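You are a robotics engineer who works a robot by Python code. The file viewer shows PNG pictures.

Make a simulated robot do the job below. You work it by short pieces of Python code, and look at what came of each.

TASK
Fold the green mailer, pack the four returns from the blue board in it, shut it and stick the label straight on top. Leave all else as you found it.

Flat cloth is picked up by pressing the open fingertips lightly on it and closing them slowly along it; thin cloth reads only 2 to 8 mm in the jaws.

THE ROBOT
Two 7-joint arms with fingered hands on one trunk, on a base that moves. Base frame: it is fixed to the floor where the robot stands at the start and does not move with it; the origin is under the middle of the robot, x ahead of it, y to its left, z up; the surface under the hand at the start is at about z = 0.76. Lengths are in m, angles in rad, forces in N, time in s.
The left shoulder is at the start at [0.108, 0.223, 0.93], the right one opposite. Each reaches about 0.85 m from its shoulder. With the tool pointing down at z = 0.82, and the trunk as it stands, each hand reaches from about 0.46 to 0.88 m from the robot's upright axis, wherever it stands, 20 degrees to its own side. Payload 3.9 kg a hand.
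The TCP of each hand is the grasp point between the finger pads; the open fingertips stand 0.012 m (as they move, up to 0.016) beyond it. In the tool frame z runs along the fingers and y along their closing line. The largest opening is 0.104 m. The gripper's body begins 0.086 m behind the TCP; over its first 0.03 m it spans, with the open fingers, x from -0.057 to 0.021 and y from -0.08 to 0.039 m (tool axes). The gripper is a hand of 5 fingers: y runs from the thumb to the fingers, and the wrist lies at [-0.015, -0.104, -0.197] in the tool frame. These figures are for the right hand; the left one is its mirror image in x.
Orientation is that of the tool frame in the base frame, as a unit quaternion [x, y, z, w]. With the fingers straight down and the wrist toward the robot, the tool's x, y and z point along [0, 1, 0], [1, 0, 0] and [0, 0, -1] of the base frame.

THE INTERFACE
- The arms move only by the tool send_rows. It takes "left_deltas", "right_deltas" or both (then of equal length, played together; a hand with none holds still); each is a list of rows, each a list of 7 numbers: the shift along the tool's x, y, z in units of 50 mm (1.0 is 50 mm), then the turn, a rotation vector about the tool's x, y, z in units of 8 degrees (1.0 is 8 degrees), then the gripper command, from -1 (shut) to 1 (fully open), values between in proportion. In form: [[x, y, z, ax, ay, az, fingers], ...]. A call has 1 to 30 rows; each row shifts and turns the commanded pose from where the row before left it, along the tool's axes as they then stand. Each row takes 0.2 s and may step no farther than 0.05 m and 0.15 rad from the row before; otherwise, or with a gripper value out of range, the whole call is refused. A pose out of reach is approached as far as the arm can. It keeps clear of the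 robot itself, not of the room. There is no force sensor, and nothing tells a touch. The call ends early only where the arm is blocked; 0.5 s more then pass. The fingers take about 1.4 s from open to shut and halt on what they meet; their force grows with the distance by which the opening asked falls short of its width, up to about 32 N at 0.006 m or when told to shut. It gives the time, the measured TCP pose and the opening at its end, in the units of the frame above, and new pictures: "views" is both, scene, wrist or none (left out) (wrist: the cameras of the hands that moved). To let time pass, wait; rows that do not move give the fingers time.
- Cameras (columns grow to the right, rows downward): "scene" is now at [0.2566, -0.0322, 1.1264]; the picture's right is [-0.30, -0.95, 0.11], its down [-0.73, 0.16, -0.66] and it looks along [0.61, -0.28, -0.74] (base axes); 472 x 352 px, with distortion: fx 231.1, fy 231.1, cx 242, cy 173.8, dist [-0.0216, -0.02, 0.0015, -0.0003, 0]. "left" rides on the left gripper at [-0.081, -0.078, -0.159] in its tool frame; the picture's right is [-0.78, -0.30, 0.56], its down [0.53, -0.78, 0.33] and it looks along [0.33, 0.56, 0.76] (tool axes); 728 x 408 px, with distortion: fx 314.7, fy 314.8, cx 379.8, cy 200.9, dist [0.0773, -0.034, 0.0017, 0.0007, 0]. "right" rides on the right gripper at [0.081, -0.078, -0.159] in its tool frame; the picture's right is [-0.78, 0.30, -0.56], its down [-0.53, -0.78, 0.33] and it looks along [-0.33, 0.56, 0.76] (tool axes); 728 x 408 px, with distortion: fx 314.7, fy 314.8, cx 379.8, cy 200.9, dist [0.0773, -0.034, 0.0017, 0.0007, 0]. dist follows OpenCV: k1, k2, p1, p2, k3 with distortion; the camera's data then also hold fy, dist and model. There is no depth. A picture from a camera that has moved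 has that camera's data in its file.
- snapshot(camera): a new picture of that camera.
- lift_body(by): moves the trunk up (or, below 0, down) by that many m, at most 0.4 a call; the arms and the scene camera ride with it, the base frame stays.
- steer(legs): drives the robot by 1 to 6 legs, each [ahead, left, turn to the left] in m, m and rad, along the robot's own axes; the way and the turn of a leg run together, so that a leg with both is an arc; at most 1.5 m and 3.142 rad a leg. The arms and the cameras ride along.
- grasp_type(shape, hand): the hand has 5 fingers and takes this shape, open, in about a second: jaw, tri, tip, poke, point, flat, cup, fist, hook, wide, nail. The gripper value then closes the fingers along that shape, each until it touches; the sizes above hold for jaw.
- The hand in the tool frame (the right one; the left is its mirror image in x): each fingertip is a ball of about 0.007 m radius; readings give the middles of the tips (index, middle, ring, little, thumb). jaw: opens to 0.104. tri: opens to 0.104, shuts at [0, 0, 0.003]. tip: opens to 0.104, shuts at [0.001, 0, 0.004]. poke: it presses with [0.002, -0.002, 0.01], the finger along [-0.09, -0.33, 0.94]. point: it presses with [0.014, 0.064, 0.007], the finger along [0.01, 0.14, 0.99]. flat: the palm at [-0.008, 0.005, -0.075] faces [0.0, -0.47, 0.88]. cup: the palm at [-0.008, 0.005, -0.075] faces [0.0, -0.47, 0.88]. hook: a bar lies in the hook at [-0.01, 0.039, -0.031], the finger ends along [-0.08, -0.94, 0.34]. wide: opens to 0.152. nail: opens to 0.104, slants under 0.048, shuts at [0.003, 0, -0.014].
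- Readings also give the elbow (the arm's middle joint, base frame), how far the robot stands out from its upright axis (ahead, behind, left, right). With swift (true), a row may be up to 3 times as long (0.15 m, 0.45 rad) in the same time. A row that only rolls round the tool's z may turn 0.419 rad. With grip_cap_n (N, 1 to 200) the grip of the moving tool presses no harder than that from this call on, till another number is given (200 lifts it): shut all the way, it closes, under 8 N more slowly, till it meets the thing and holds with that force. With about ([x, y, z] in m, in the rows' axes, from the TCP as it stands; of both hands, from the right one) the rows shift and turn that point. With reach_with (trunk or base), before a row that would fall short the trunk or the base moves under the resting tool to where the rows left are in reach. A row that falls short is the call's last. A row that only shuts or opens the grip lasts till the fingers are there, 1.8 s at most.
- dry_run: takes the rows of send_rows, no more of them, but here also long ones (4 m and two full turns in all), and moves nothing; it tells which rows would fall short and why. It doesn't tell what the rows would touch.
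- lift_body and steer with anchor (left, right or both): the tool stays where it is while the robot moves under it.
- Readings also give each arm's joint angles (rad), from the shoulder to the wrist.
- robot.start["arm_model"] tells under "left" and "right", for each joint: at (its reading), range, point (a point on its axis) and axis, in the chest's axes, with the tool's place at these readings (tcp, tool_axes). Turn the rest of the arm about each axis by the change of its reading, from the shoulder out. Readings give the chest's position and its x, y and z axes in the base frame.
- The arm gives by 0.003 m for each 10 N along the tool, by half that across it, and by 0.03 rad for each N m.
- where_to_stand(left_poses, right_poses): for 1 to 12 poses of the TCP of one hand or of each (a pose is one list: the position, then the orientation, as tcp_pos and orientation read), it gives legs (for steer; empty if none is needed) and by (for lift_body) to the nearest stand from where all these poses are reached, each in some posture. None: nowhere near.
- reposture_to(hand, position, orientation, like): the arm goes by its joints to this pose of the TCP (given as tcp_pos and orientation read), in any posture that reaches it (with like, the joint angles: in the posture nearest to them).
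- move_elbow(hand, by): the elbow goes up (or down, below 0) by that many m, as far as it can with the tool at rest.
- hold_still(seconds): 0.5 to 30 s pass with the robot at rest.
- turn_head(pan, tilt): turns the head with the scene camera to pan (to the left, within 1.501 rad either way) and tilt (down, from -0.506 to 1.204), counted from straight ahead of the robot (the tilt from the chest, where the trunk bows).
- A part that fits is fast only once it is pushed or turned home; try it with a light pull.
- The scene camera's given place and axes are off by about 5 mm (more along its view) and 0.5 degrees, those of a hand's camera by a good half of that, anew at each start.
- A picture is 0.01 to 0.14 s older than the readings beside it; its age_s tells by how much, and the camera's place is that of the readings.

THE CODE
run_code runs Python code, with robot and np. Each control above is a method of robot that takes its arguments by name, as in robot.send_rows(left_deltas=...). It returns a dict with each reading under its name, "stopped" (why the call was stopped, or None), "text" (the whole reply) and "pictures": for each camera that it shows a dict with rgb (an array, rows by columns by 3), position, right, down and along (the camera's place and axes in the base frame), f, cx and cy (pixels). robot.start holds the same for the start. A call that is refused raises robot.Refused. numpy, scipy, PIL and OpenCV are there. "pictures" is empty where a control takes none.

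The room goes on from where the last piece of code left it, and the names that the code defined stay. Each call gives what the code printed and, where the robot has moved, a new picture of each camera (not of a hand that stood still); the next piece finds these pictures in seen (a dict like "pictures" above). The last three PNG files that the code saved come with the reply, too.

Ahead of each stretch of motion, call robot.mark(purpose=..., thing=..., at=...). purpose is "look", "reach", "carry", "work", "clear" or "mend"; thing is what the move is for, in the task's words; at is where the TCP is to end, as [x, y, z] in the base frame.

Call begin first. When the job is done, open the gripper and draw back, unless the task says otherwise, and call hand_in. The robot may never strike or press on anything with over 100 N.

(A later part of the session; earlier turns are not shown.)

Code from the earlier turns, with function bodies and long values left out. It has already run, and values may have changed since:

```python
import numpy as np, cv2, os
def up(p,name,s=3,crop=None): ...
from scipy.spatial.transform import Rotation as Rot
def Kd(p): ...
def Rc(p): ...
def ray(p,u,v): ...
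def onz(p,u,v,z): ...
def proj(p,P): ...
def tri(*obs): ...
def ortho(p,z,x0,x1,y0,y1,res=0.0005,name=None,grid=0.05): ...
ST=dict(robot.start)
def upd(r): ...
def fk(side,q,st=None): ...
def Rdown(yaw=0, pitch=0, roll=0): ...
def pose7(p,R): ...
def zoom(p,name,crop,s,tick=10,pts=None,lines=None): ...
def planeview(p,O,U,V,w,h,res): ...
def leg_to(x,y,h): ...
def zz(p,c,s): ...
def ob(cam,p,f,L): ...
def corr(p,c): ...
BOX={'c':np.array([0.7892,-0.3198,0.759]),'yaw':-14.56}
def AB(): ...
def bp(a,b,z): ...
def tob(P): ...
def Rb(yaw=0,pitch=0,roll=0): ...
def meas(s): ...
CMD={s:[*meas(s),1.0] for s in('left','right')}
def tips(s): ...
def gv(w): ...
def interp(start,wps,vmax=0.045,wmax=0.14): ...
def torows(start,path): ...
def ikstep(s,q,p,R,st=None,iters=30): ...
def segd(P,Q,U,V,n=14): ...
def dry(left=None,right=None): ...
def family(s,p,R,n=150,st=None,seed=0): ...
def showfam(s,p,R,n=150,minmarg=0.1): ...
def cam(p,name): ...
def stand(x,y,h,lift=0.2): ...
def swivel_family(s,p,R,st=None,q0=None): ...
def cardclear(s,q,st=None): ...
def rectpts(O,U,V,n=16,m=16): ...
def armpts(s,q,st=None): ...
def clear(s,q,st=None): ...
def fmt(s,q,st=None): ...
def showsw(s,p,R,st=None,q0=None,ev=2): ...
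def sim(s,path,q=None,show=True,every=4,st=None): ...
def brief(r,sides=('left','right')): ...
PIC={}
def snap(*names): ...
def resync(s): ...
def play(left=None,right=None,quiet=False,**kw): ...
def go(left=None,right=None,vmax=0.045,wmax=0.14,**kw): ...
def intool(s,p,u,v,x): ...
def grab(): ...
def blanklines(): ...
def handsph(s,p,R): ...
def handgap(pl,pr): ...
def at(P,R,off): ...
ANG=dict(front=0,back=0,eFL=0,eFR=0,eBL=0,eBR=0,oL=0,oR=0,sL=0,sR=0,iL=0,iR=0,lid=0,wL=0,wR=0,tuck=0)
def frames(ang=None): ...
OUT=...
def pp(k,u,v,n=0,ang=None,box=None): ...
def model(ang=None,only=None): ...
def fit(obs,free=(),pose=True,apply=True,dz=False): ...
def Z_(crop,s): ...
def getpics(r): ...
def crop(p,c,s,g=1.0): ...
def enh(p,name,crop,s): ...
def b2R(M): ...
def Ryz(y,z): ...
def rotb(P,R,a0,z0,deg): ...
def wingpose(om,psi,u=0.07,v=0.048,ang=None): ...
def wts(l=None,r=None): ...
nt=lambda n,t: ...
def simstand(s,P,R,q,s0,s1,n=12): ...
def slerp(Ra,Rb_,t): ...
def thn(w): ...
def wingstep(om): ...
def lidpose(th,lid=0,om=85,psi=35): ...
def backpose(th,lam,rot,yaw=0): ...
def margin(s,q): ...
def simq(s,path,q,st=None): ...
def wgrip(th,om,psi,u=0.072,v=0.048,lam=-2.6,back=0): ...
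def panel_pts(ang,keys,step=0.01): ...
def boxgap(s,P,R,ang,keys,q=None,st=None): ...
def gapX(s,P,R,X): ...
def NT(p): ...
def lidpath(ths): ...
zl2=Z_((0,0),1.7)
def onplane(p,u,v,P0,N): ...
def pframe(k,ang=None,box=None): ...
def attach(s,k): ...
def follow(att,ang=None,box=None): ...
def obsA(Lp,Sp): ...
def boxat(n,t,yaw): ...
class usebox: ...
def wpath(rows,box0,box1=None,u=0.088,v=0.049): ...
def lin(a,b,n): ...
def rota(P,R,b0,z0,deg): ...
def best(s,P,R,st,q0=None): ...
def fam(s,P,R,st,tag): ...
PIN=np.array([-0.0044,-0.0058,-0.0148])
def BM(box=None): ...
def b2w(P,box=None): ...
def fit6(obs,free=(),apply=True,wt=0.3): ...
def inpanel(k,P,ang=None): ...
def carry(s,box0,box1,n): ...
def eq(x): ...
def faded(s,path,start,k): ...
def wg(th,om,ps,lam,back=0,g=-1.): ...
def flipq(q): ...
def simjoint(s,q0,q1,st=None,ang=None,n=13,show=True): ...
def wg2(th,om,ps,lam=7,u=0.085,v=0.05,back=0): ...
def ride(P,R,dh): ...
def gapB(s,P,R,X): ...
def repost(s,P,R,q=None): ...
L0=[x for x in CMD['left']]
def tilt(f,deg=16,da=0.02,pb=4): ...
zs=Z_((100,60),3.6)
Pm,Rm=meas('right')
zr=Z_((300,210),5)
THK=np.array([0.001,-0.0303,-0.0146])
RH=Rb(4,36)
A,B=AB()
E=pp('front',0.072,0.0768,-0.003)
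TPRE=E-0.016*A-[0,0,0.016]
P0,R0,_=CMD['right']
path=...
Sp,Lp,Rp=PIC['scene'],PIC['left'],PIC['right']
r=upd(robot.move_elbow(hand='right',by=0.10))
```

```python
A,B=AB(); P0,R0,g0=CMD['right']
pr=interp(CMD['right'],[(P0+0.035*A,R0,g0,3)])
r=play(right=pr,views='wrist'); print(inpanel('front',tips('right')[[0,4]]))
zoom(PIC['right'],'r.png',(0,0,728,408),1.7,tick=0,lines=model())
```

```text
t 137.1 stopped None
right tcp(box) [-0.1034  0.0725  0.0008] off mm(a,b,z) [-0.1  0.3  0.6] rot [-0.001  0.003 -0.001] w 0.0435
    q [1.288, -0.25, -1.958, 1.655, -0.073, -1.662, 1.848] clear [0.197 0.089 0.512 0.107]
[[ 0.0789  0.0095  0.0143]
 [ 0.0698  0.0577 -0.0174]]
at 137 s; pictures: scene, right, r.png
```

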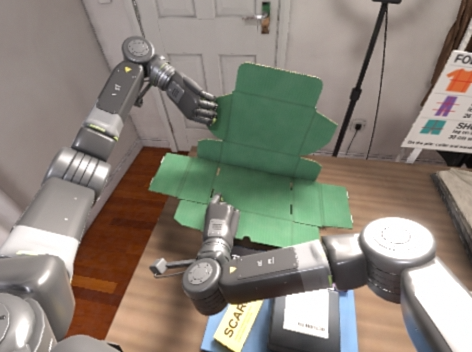

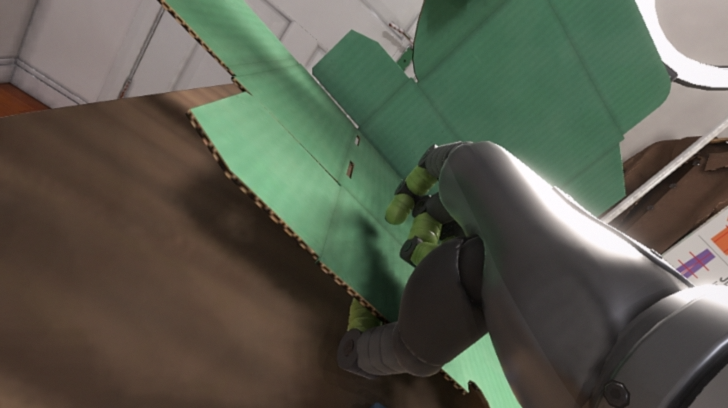

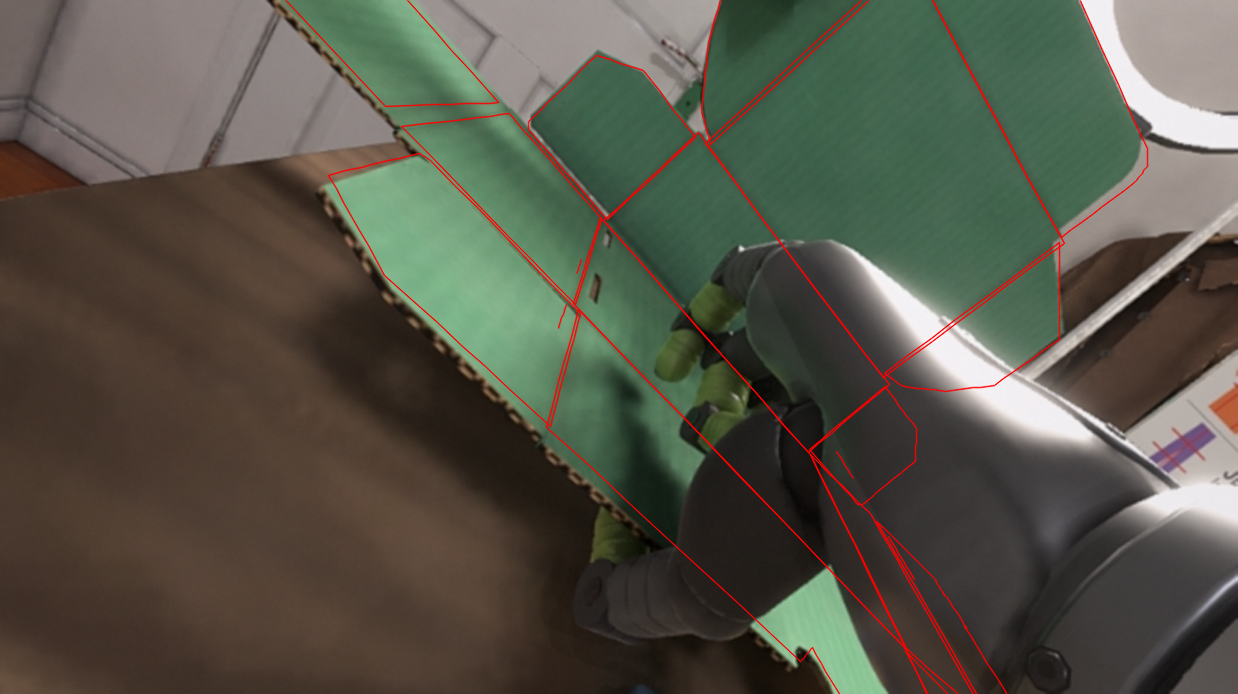

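```python
A,B=AB(); C0=L0[0]+L0[1]@PIN; Rf=Rot.from_rotvec(B*np.radians(8)).as_matrix()@L0[1]; Pf=at(C0+0.02*A+0.012*B+[0,0,-0.002],Rf,PIN)
pl=interp(CMD['left'],[(Pf,Rf,-1.,5)])
Vw=-Rf[:,2]; Yw=Rf[:,1]
pl+=interp(pl[-1],[(Pf,Rf,gv(0.02)),(Pf+0.008*Vw,Rf,gv(0.04)),(Pf+0.028*Vw-0.004*Yw,Rf,gv(0.045)),(Pf+0.05*Vw,Rf,gv(0.05))])
pr=interp(CMD['right'],[(CMD['right'][0]-[0,0,0.008],None,None,4)])
BL=boxat(0.80,0.245,-19.5)
with usebox({**BL,'rx':0,'ry':0}):
    RP=Rb(-90,0,6); print(np.round(b2R(np.eye(3)).T@RP,2))
    wp=[(bp(0.02,0.19,0.14),slerp(Rf,RP,0.45),gv(0.07)),(bp(0.012,0.10,0.085),slerp(Rf,RP,0.9),gv(0.07)),(bp(0.015,0.065,0.05),RP,gv(0.07))]
    pl2=interp(pl[-1],wp)
    q=sim('left',pl+pl2,every=2); print(handgap(pl2,pr[-1:]))
    XB=panel_pts({'back':72,'lid':7,'wL':15},['back','lid','wL','eBL','tuck']); print([round(gapX('left',p,R,XB),3) for p,R,_ in pl2])
```

```text
[[ 0.99 -0.    0.1 ]
 [-0.   -1.   -0.  ]
 [ 0.1   0.   -0.99]]
1 [ 1.18  0.74 -0.45  0.95 -1.21  1.85  0.56] elbow [0.756 0.3   1.   ] card/printer/sign/table [0.641 0.355 0.681 0.24 ] err 0.0000
3 [ 1.13  0.74 -0.42  0.82 -1.17  1.88  0.43] elbow [0.752 0.304 0.991] card/printer/sign/table [0.641 0.355 0.71  0.231] err 0.0000
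5 [ 1.12  0.74 -0.41  0.73 -1.15  1.91  0.36] elbow [0.751 0.303 0.988] card/printer/sign/table [0.641 0.354 0.725 0.218] err 0.0000
7 [ 1.13  0.78 -0.39  0.73 -1.13  1.96  0.37] elbow [0.75  0.316 0.995] card/printer/sign/table [0.641 0.356 0.75  0.231] err 0.0000
9 [ 0.99  0.89 -0.34  0.95 -1.06  1.88  0.56] elbow [0.732 0.356 0.983] card/printer/sign/table [0.641 0.358 0.77  0.223] err 0.0000
11 [ 0.83  0.99 -0.31  1.19 -1.04  1.7   0.83] elbow [0.709 0.396 0.977] card/printer/sign/table [0.641 0.358 0.773 0.217] err 0.0000
13 [ 0.7   1.09 -0.3   1.36 -1.05  1.55  1.09] elbow [0.691 0.428 0.984] card/printer/sign/table [0.641 0.358 0.775 0.224] err 0.0000
15 [ 0.72  1.08 -0.4   1.51 -1.18  1.4   1.43] elbow [0.693 0.423 0.982] card/printer/sign/table [0.641 0.358 0.729 0.213] err 0.0000
17 [ 0.8   1.03 -0.53  1.58 -1.36  1.33  1.8 ] elbow [0.704 0.404 0.977] card/printer/sign/table [0.641 0.358 0.682 0.198] err 0.0000
19 [ 0.87  0.93 -0.64  1.59 -1.52  1.31  2.07] elbow [0.716 0.374 0.966] card/printer/sign/table [0.641 0.34  0.638 0.174] err 0.0000
20 [ 0.89  0.88 -0.69  1.56 -1.59  1.31  2.16] elbow [0.72  0.357 0.958] card/printer/sign/table [0.638 0.326 0.617 0.157] err 0.0000
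left rows 21 min clear [0.638 0.326 0.617 0.157] max err 0.0001
[0.177 0.17  0.162 0.155 0.149 0.13  0.112 0.097 0.085 0.076 0.07  0.067]
[0.059, 0.065, 0.07, 0.074, 0.078, 0.075, 0.067, 0.061, 0.06, 0.061, 0.059, 0.05]
at 137 s; pictures: none, as the robot has not moved
```

```python
pl=interp(CMD['left'],[(Pf,Rf,-1.,5)])
Cf=Pf+Rf@PIN
def turned(d): return Rot.from_euler('z',d,degrees=True).as_matrix()@Rf
pl+=[(Pf,Rf,gv(0.02)),(at(Cf+0.008*Vw,turned(3),PIN),turned(3),gv(0.04)),(at(Cf+0.028*Vw-0.004*Yw,turned(7),PIN),turned(7),gv(0.045)),(at(Cf+0.05*Vw-0.01*A,turned(10),PIN),turned(10),gv(0.05))]
pl2=interp(pl[-1],wp); q=sim('left',pl+pl2,show=False); print(simq('left',pl+pl2,np.array(ST['left_joint angles']))[1])
robot.mark(purpose='clear',thing='green mailer: lid wing',at=[float(v) for v in pl[-1][0]])
r=play(left=pl,right=pr,views='both')
Sp,Lp,Rp=PIC['scene'],PIC['left'],PIC['right']
BOX.update(boxat(0.80,0.245,-19.5)); BOX.update(rx=0,ry=7); BOX['c'][2]+=0.01; ANG.update(back=70,lid=7,oR=0,oL=0,eBL=0,front=0,wL=10)
zoom(Sp,'s.png',(100,60,400,320),3.6,tick=0,lines=model()); zoom(Lp,'l.png',(0,0,728,408),1.7,tick=0,lines=model()); zoom(Rp,'r.png',(0,0,728,408),1.7,tick=0,lines=model())
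```

```text
left rows 20 min clear [0.638 0.326 0.617 0.157] max err 0.0001
marg 0.09 err 0.000 jump 0.18 clear [0.64 0.33 0.62 0.16] q [ 0.89  0.88 -0.69  1.56 -1.59  1.31  2.16]
t 140.3 stopped None
left tcp(box) [0.0569 0.2026 0.1385] off mm(a,b,z) [-2.8  0.9 -1.4] rot [-0.006 -0.002  0.004] w 0.0516
    q [0.836, 0.941, -0.244, 1.114, -0.998, 1.716, 0.552] clear [0.643 0.36  0.776 0.21 ]
right tcp(box) [-0.1037  0.0714 -0.008 ] off mm(a,b,z) [-0.4 -0.8 -0.2] rot [-0.001  0.003 -0.001] w 0.0438
    q [1.176, -0.213, -1.894, 1.639, -0.19, -1.635, 1.752] clear [0.19  0.072 0.523 0.099]
at 140 s; pictures: scene, right, left, s.png, l.png, r.png
```

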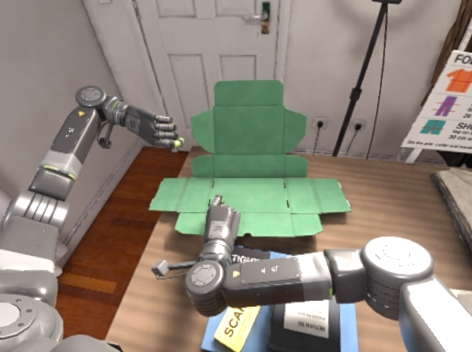

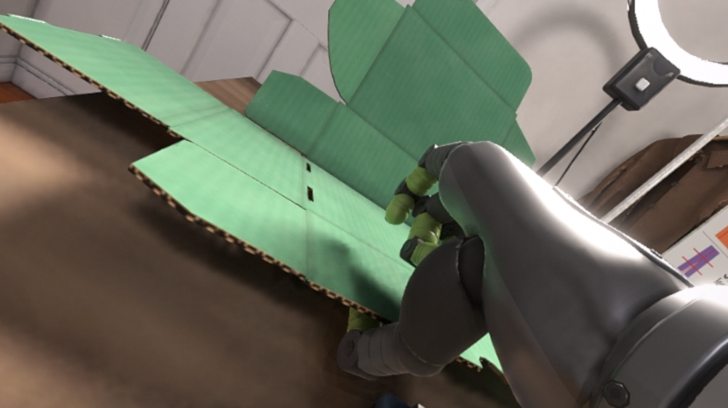

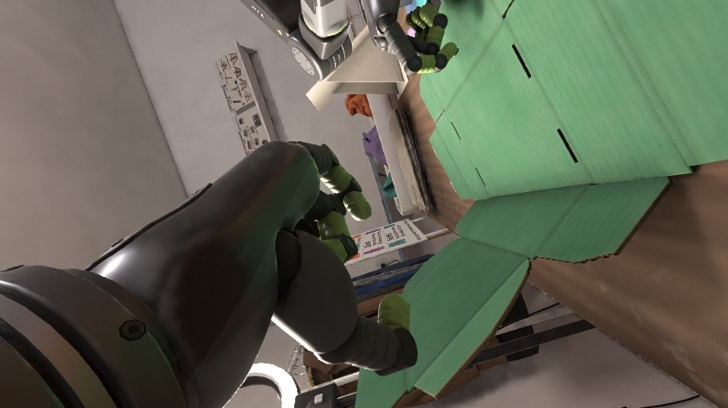

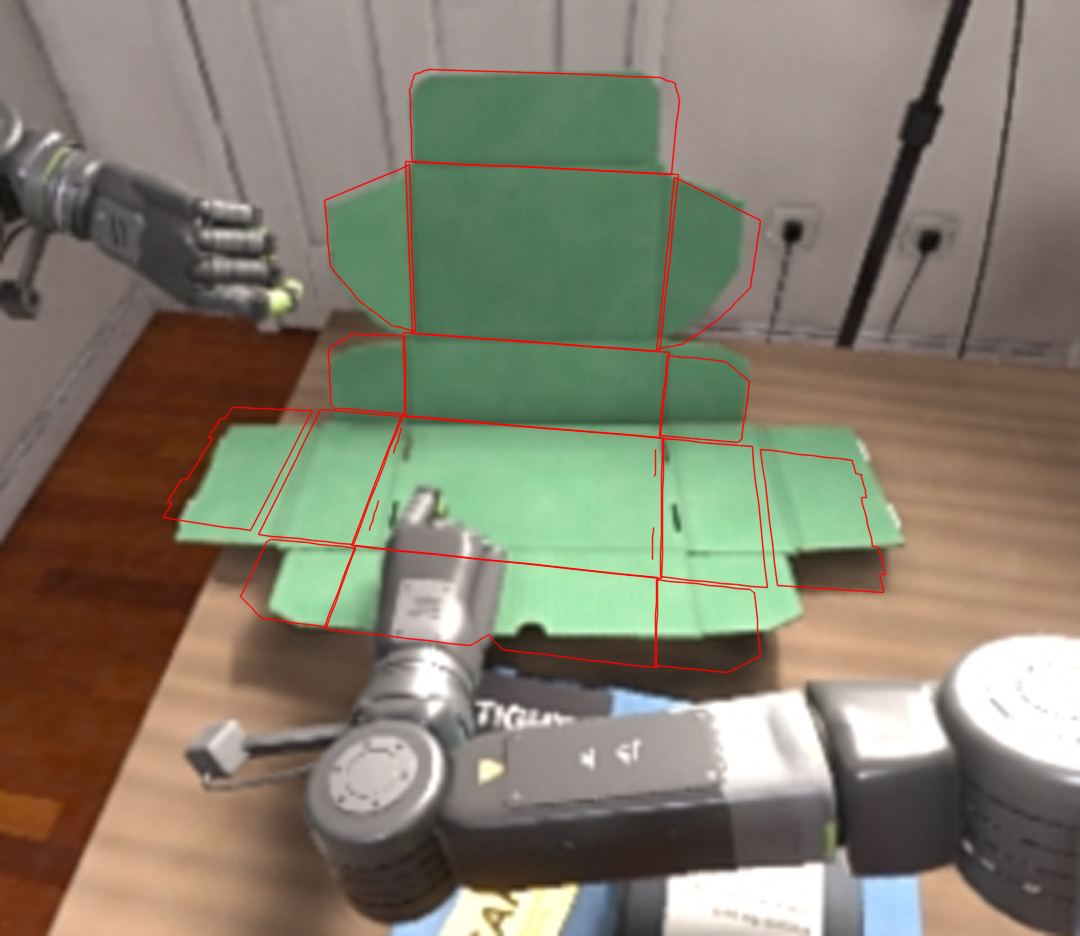

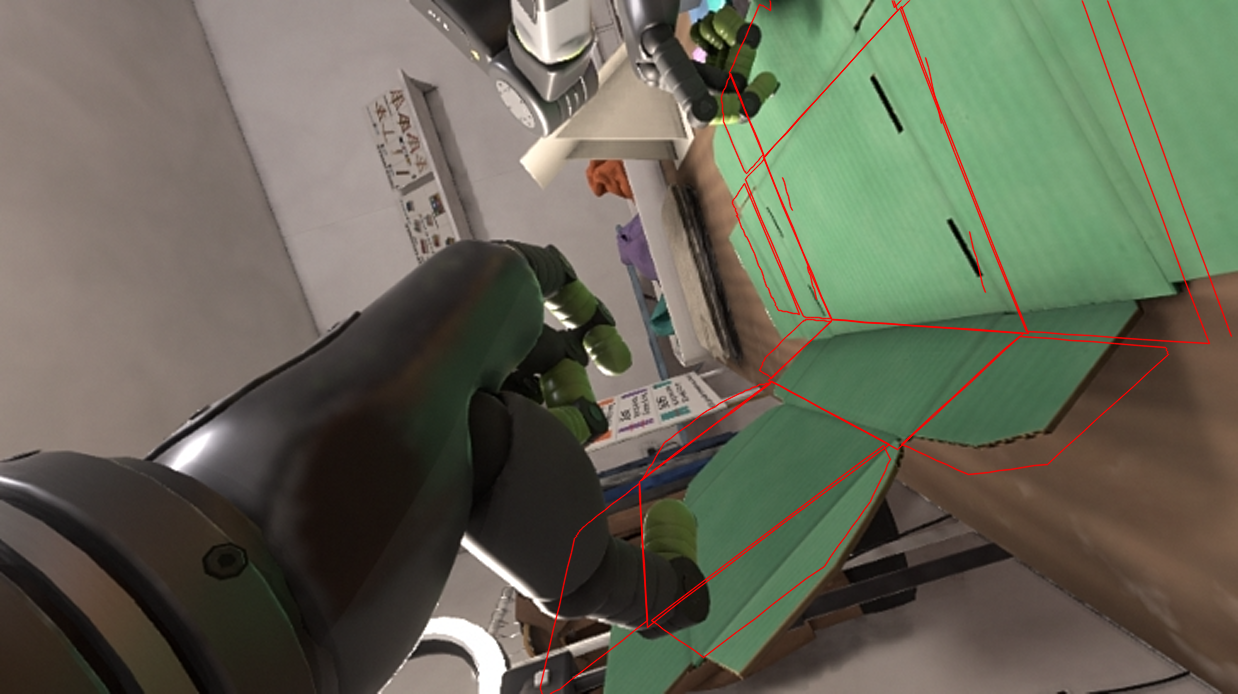

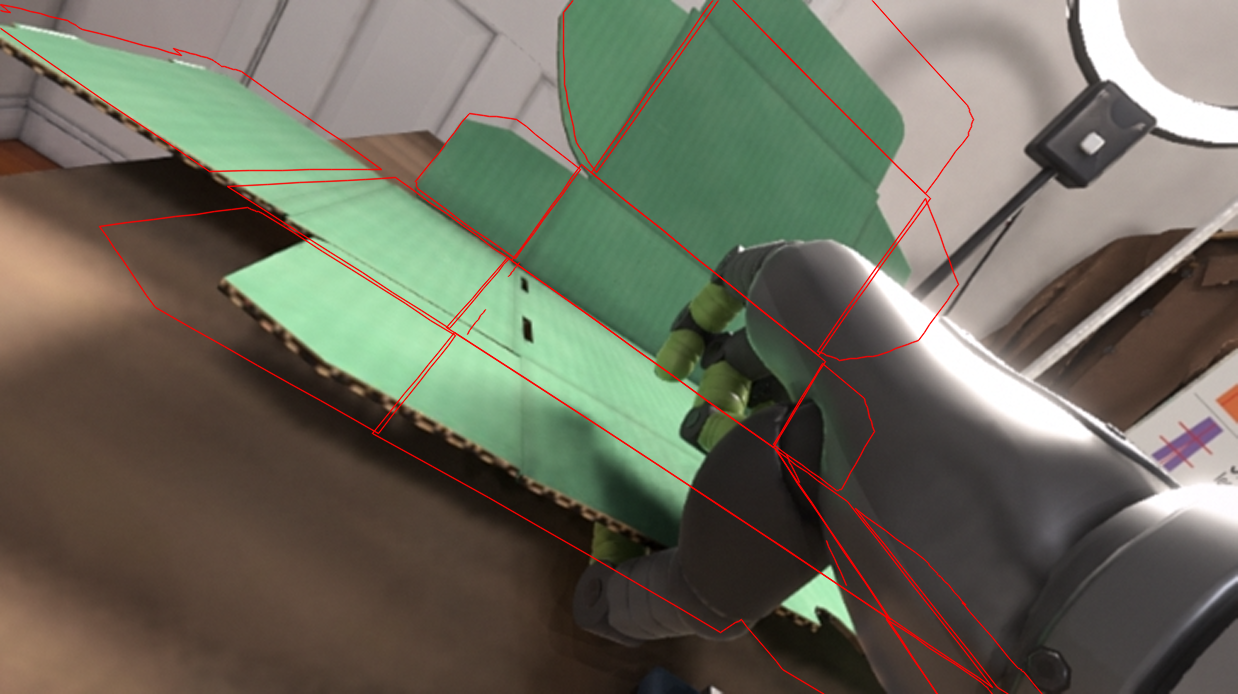

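```python
BOX['yaw']=-23; 
obs=[(Lp,'floor',0.1115,0.0555,*zl2(979,276)),(Lp,'floor',0.1115,0.0255,*zl2(950,220)),(Lp,'floor',0.1115,-0.0255,*zl2(900,131)),(Lp,'floor',0.1115,-0.0555,*zl2(873,76)),(Lp,'eBL',0.0584,0.071,*zl2(1046,430)),(Lp,'lid',0.1083,0,*zl2(897,443)),(Lp,'wL',0.1163,0.07,*zl2(740,672)),
     (Rp,'eFL',0.0584,0.071,*zl2(224,280)),(Rp,'front',0.116,0.0768,*zl2(521,470)),(Rp,'front',0,0.066,*zl2(820,607)),(Rp,'floor',0.118,-0.0784,*zl2(520,356)),(Rp,'lid',0.1083,0,*zl2(590,172)),(Rp,'lid',-0.103,0.1485,*zl2(876,196)),
     (Sp,'iR',-0.0703,0.0766,*zs(903,544)),(Sp,'iR',0.0703,0.0766,*zs(853,428)),(Sp,'front',0,0.066,*zs(533,624)),(Sp,'iL',-0.0703,0.0766,*zs(176,540)),(Sp,'iL',0.0703,0.0766,*zs(230,428)),(Sp,'tuck',(-0.1,0.07),(0.1,0.07),*zs(540,73),'l')]
fit6(obs,free=('back','lid','wL','front'))
print('corner heights',[round(float(b2w([a,b,0])[2]-0.761),4) for a,b in((-.078,-.119),(.078,-.119),(-.078,.119),(.078,.119))])
print('thumb in front wall',inpanel('front',tips('right')[[0,4]]))
zoom(Rp,'r.png',(0,0,728,408),1.7,tick=0,lines=model())
```

```text
{'c': array([ 0.838 , -0.052 ,  0.7745]), 'yaw': np.float64(-13.0687), 'rx': np.float64(0.1704), 'ry': np.float64(10.641)} [0.807 0.232] {'back': 68.1, 'lid': 3.0, 'wL': 12.7, 'front': -0.3} res [ 2.5  0.3  1.4  1.4  0.9  0.3 -0.4  1.3 -1.   0.5  0.9 -0.9 -2.5  2.3  0.6  0.  -0.2  1.1  4.5  2.6 -3.8 -2.3 -1.8  3.8  0.3 -0.9  0.3 -0.1 -0.8  0.4 -0.6
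 -1.7 -0.7 -0.8 -0.3 -0.2 -0.3]
corner heights [0.0275, -0.0013, 0.0282, -0.0006]
thumb in front wall [[ 0.0685  0.0158  0.0293]
 [ 0.071   0.0568 -0.0123]]
at 140 s; pictures: r.png
```

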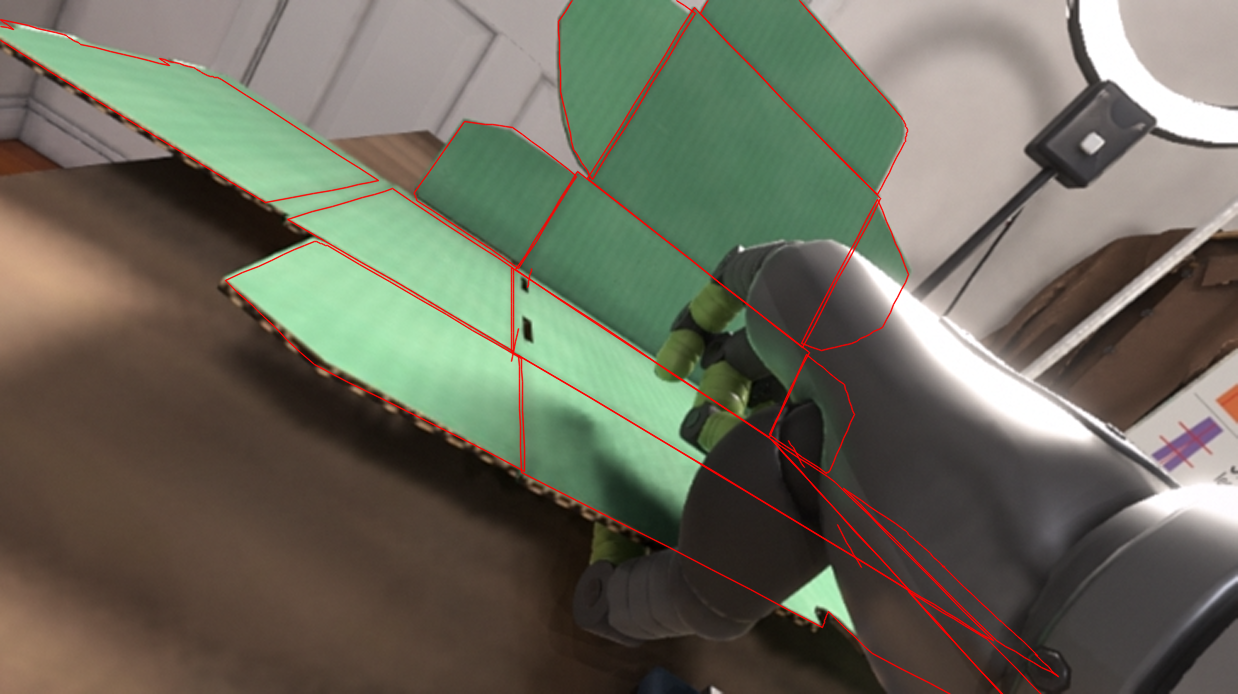

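```python
back_mid=b2w([0.0784,0,0]); BOX.update(rx=0,ry=0); A,B=AB(); BOX['c']=back_mid-0.0784*A; BOX['c'][2]=0.761
ANG.update(back=81,lid=4,front=40); print(BOX,NT(BOX['c']),tob(tips('right')[[0,4]]))
RP=Rb(-90,0,6); Rl=CMD['left'][1]
wp=[(bp(0.02,0.18,0.135),slerp(Rl,RP,0.35),gv(0.07)),(bp(0.012,0.10,0.09),slerp(Rl,RP,0.88),gv(0.07)),(bp(0.012,0.064,0.045),RP,gv(0.07)),(bp(0.012,0.062,0.022),RP,gv(0.07),2),(bp(0.012,0.062,0.011),RP,gv(0.07),3)]
pl=interp(CMD['left'],wp); q=sim('left',pl,every=3); print(handgap(pl,[CMD['right']]))
XB=panel_pts({},['back','lid','wL','eBL','tuck','eFL']); print([round(gapX('left',p,R,XB),3) for p,R,_ in pl])
robot.mark(purpose='reach',thing='green mailer: floor',at=[float(v) for v in pl[-1][0]])
r=play(left=pl,views='both'); snap('right'); Sp,Lp,Rp=PIC['scene'],PIC['left'],PIC['right']
print(np.round(tob(tips('left')),4)); print('thumb in front wall',inpanel('front',tips('right')[[0,4]]))
zoom(Sp,'s.png',(100,60,400,320),3.6,tick=0,lines=model()); zoom(Lp,'l.png',(0,0,728,408),1.7,tick=0,lines=model()); zoom(Rp,'r.png',(0,0,728,408),1.7,tick=0,lines=model())
```

```text
{'c': array([ 0.8366, -0.0517,  0.761 ]), 'yaw': np.float64(-13.068728768505093), 'rx': 0, 'ry': 0} [0.805 0.232] [[-0.0855  0.0684  0.0618]
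 [-0.1333  0.071   0.0283]]
2 [ 0.56  1.09 -0.2   1.47 -0.99  1.41  0.94] elbow [0.675 0.44  0.973] card/printer/sign/table [0.643 0.36  0.765 0.213] err 0.0000
5 [ 0.56  1.14 -0.32  1.66 -1.15  1.2   1.41] elbow [0.674 0.448 0.985] card/printer/sign/table [0.643 0.36  0.726 0.211] err 0.0000
8 [ 0.76  1.06 -0.54  1.71 -1.43  1.2   1.96] elbow [0.698 0.415 0.979] card/printer/sign/table [0.643 0.352 0.67  0.199] err 0.0000
11 [ 0.87  0.88 -0.71  1.63 -1.67  1.23  2.32] elbow [0.716 0.361 0.956] card/printer/sign/table [0.623 0.31  0.608 0.152] err 0.0000
14 [ 0.83  0.86 -0.73  1.6  -1.69  1.18  2.29] elbow [0.711 0.359 0.946] card/printer/sign/table [0.627 0.304 0.606 0.125] err 0.0000
16 [ 0.82  0.86 -0.73  1.59 -1.69  1.17  2.28] elbow [0.71  0.358 0.943] card/printer/sign/table [0.629 0.303 0.606 0.118] err 0.0000
left rows 17 min clear [0.623 0.303 0.606 0.118] max err 0.0002
[0.162 0.148 0.134 0.121 0.108 0.097 0.087 0.08  0.074 0.071 0.066 0.061 0.058 0.056 0.056 0.054 0.052]
[0.034, 0.044, 0.054, 0.063, 0.06, 0.052, 0.046, 0.043, 0.044, 0.044, 0.042, 0.037, 0.032, 0.028, 0.027, 0.026, 0.025]
t 144.1 stopped None
left tcp(box) [0.0127 0.0618 0.0191] off mm(a,b,z) [ 0.7 -0.2  8.1] rot [ 0.    -0.01   0.014] w 0.0707
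    q [0.819, 0.871, -0.723, 1.614, -1.698, 1.169, 2.302] clear [0.625 0.302 0.606 0.128]
[[0.0142 0.0203 0.016 ]
 [0.0157 0.0662 0.0668]
 [0.0319 0.0686 0.0784]
 [0.0413 0.0707 0.0849]
 [0.0126 0.1059 0.0176]]
thumb in front wall [[ 0.0683  0.042   0.0386]
 [ 0.0706  0.0568 -0.0196]]
at 144 s; pictures: scene, left, s.png, l.png, r.png
```

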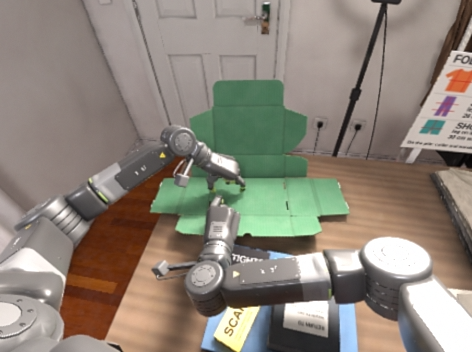

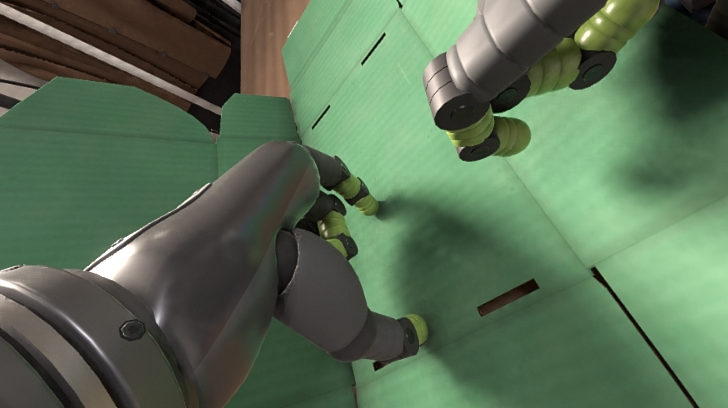

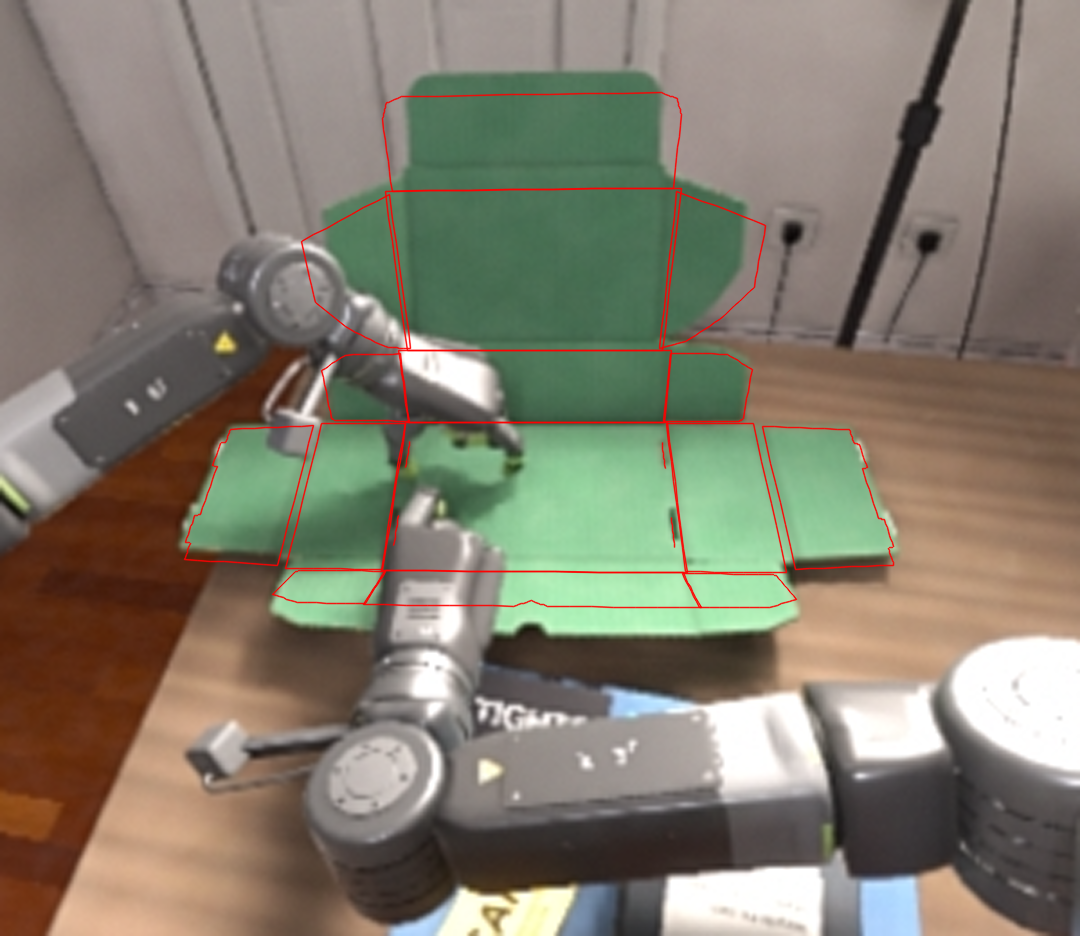

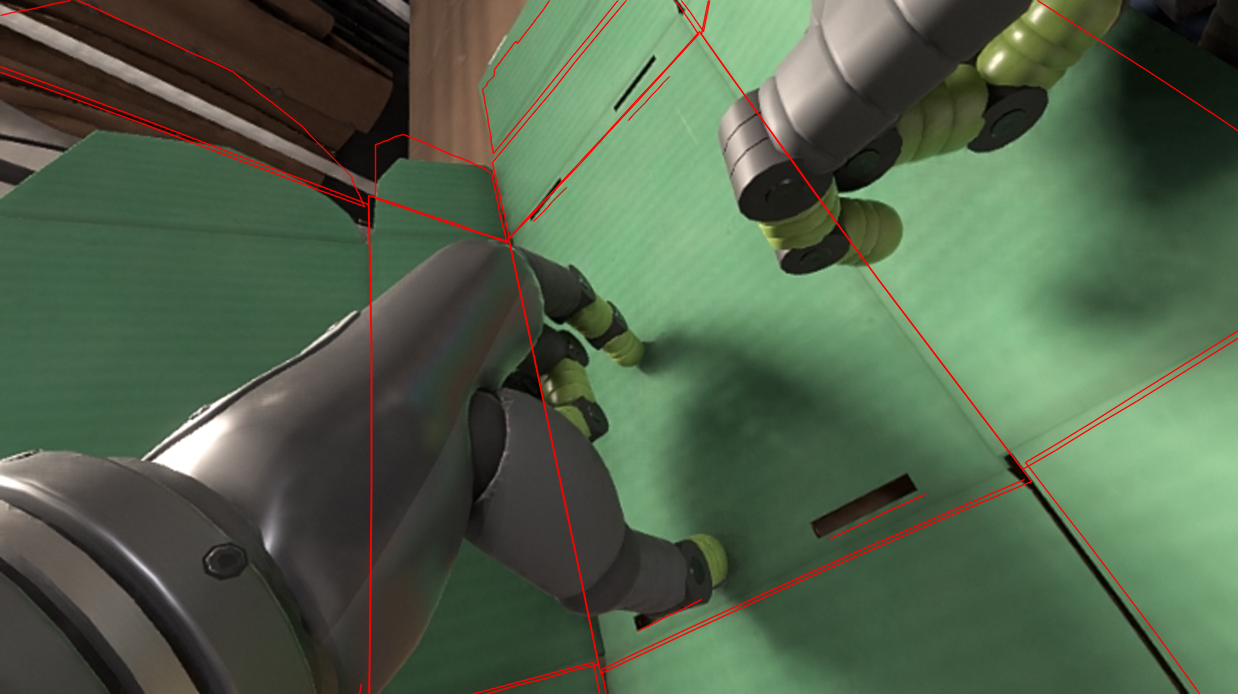

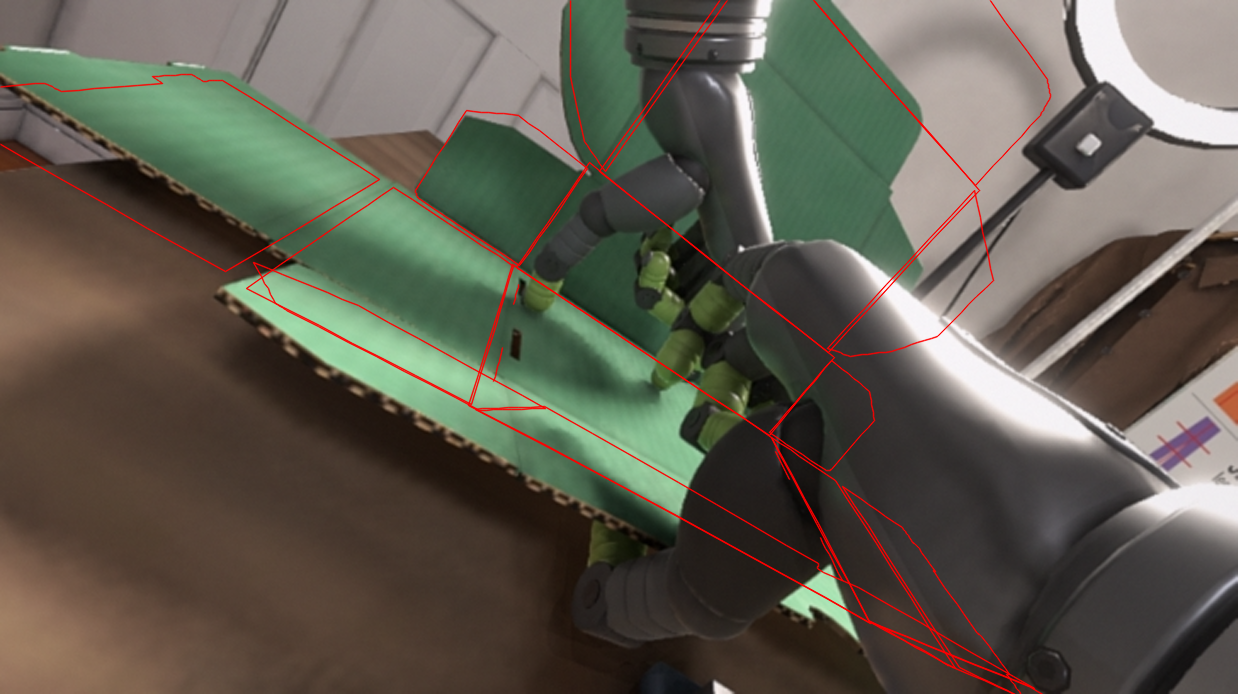

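```python
brief(r); print(np.array(ST['right_fingertips'])[[0,4]])
BOX.update(ry=6); BOX['c'][2]+=0.008; ANG.update(back=72,front=15)
obs=[(Lp,'floor',0.1115,-0.0255,*zl2(815,530)),(Lp,'floor',0.1115,-0.0555,*zl2(912,482)),(Lp,'floor',0.1115,0.0555,*zl2(637,624)),(Lp,'floor',-0.1115,-0.0555,*zl2(655,58)),(Lp,'floor',-0.1115,-0.0255,*zl2(615,110)),(Lp,'eBR',0.0584,0.071,*zl2(400,159)),(Lp,'wR',0.1163,0.07,*zl2(95,132)),
     (Rp,'eFL',0.0584,0.071,*zl2(222,286)),(Rp,'front',0.116,0.0768,*zl2(517,468)),(Rp,'front',0,0.066,*zl2(820,605)),(Rp,'floor',0.1115,-0.0555,*zl2(516,359)),(Rp,'lid',-0.103,0.1485,*zl2(888,188)),
     (Sp,'iR',-0.0703,0.0766,*zs(896,553)),(Sp,'front',0,0.066,*zs(531,624)),(Sp,'iL',-0.0703,0.0766,*zs(180,549)),(Sp,'tuck',(-0.1,0.07),(0.1,0.07),*zs(540,72),'l')]
fit6(obs,free=('back','lid','front'))
print('corner heights',[round(float(b2w([a,b,0])[2]-0.761),4) for a,b in((-.078,-.119),(.078,-.119),(-.078,.119),(.078,.119))])
print('thumb in front wall',inpanel('front',tips('right')[[0,4]]),inpanel('floor',tips('left')[[0,4]]))
```

```text
t 144.1 stopped None
left tcp(box) [0.0127 0.0618 0.0191] off mm(a,b,z) [ 0.7 -0.2  8.1] rot [ 0.    -0.01   0.014] w 0.0707
    q [0.819, 0.871, -0.723, 1.614, -1.698, 1.169, 2.302] clear [0.625 0.302 0.606 0.128]
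right tcp(box) [-0.1008  0.068   0.03  ] off mm(a,b,z) [-0.7 -1.  -3.4] rot [-0.004  0.002  0.001] w 0.0439
    q [1.175, -0.215, -1.899, 1.632, -0.194, -1.634, 1.756] clear [0.188 0.071 0.524 0.099]
[[ 0.0008  0.029  -0.0143]
 [ 0.0011 -0.0311 -0.0146]]
{'c': array([ 0.8356, -0.0519,  0.7686]), 'yaw': np.float64(-13.1566), 'rx': np.float64(-0.1159), 'ry': np.float64(6.0447)} [0.804 0.231] {'back': 67.8, 'lid': 2.2, 'front': 13.2} res [ 0.6  1.7 -1.2  2.2 -0.3  1.5 -1.1 -0.8  0.2 -1.5 -0.5 -0.3  0.7  0.5  0.   1.7  1.8 -1.2  1.   2.6 -1.8  0.7  1.4  1.3  1.2  0.4 -0.1 -1.2 -0.4  0.  -0.1]
corner heights [0.016, -0.0004, 0.0156, -0.0009]
thumb in front wall [[ 0.0685  0.0202  0.0363]
 [ 0.0709  0.0546 -0.0129]] [[0.0207 0.0142 0.008 ]
 [0.1063 0.0123 0.0096]]
at 144 s; pictures: none, as the robot has not moved
```

```python
import inspect
snap('scene','left','right')
from PIL import Image
print({k:(v['rgb'].shape) for k,v in PIC.items()})
zoom(PIC['scene'],'s.png',(0,0,472,352),3,tick=0,lines=model())
zoom(PIC['left'],'l.png',(0,0,728,408),1.7,tick=0,lines=model())
zoom(PIC['right'],'r.png',(0,0,728,408),1.7,tick=0,lines=model())
print(OUT.keys()); 
for k,v in OUT.items(): print(k,np.round(np.array(v),4).tolist())
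print(CMD); print(ST.keys())
```

```text
{'left': (408, 728, 3), 'scene': (352, 472, 3), 'right': (408, 728, 3)}
dict_keys(['floor', 'front', 'back', 'lid', 'tuck', 'eFL', 'eBL', 'wL', 'iL', 'oL', 'eFR', 'eBR', 'wR', 'iR', 'oR'])
floor [[-0.119, -0.0784], [0.119, -0.0784], [0.119, 0.0784], [-0.119, 0.0784]]
front [[-0.116, 0.0], [-0.116, 0.0768], [-0.0117, 0.0768], [0.0, 0.066], [0.0117, 0.0768], [0.116, 0.0768], [0.116, 0.0]]
back [[-0.116, 0.0], [-0.116, 0.0786], [0.116, 0.0786], [0.116, 0.0]]
lid [[-0.1083, 0.0], [-0.1083, 0.1485], [0.1083, 0.1485], [0.1083, 0.0]]
tuck [[-0.103, 0.0], [-0.103, 0.055], [-0.099, 0.066], [-0.088, 0.07], [0.088, 0.07], [0.099, 0.066], [0.103, 0.055], [0.103, 0.0]]
eFL [[0.002, 0.0], [0.002, 0.068], [0.005, 0.071], [0.0584, 0.071], [0.0745, 0.048], [0.0755, 0.0]]
eBL [[0.002, 0.0], [0.002, 0.068], [0.005, 0.071], [0.0584, 0.071], [0.0745, 0.048], [0.0755, 0.0]]
wL [[0.002, 0.0], [0.008, 0.021], [0.03, 0.047], [0.061, 0.07], [0.1163, 0.07], [0.146, 0.0]]
iL [[-0.0745, 0.0], [-0.0703, 0.0766], [-0.0545, 0.0766], [-0.0535, 0.081], [-0.027, 0.081], [-0.026, 0.0766], [0.026, 0.0766], [0.027, 0.081], [0.0535, 0.081], [0.0545, 0.0766], [0.0703, 0.0766], [0.0745, 0.0]]
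oL [[-0.0774, 0.0], [-0.0774, 0.0776], [0.0774, 0.0776], [0.0774, 0.0]]
eFR [[0.002, 0.0], [0.002, 0.068], [0.005, 0.071], [0.0584, 0.071], [0.0745, 0.048], [0.0755, 0.0]]
eBR [[0.002, 0.0], [0.002, 0.068], [0.005, 0.071], [0.0584, 0.071], [0.0745, 0.048], [0.0755, 0.0]]
wR [[0.002, 0.0], [0.008, 0.021], [0.03, 0.047], [0.061, 0.07], [0.1163, 0.07], [0.146, 0.0]]
iR [[-0.0745, 0.0], [-0.0703, 0.0766], [-0.0545, 0.0766], [-0.0535, 0.081], [-0.027, 0.081], [-0.026, 0.0766], [0.026, 0.0766], [0.027, 0.081], [0.0535, 0.081], [0.0545, 0.0766], [0.0703, 0.0766], [0.0745, 0.0]]
oR [[-0.0774, 0.0], [-0.0774, 0.0776], [0.0774, 0.0776], [0.0774, 0.0]]
{'left': [array([0.8624, 0.006 , 0.772 ]), array([[ 0.9688, -0.2261,  0.1018],
       [-0.2249, -0.9741, -0.0236],
       [ 0.1045,  0.    , -0.9945]]), 0.34615384615384626], 'right': [array([0.7547, 0.0382, 0.7944]), array([[ 0.2707,  0.7788,  0.5658],
       [ 0.9627, -0.219 , -0.1591],
       [ 0.    ,  0.5878, -0.809 ]]), -0.15384615384615385]}
dict_keys(['stopped', 'text', 'clock', 'left_tcp_pos', 'left_orientation', 'left_grip_width', 'left_shape', 'left_fingertips', 'left_joint angles', 'left_elbow', 'right_tcp_pos', 'right_orientation', 'right_grip_width', 'right_shape', 'right_fingertips', 'right_joint angles', 'right_elbow', 'trunk travel left (down, up)', 'robot x, y, heading', 'stands out', 'chest position', 'chest axes', 'head pan, tilt', 'pictures', 'arm_model', "left joints allow a turn about the tool's z of", "right joints allow a turn about the tool's z of"])
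at 144 s; pictures: s.png, l.png, r.png
```

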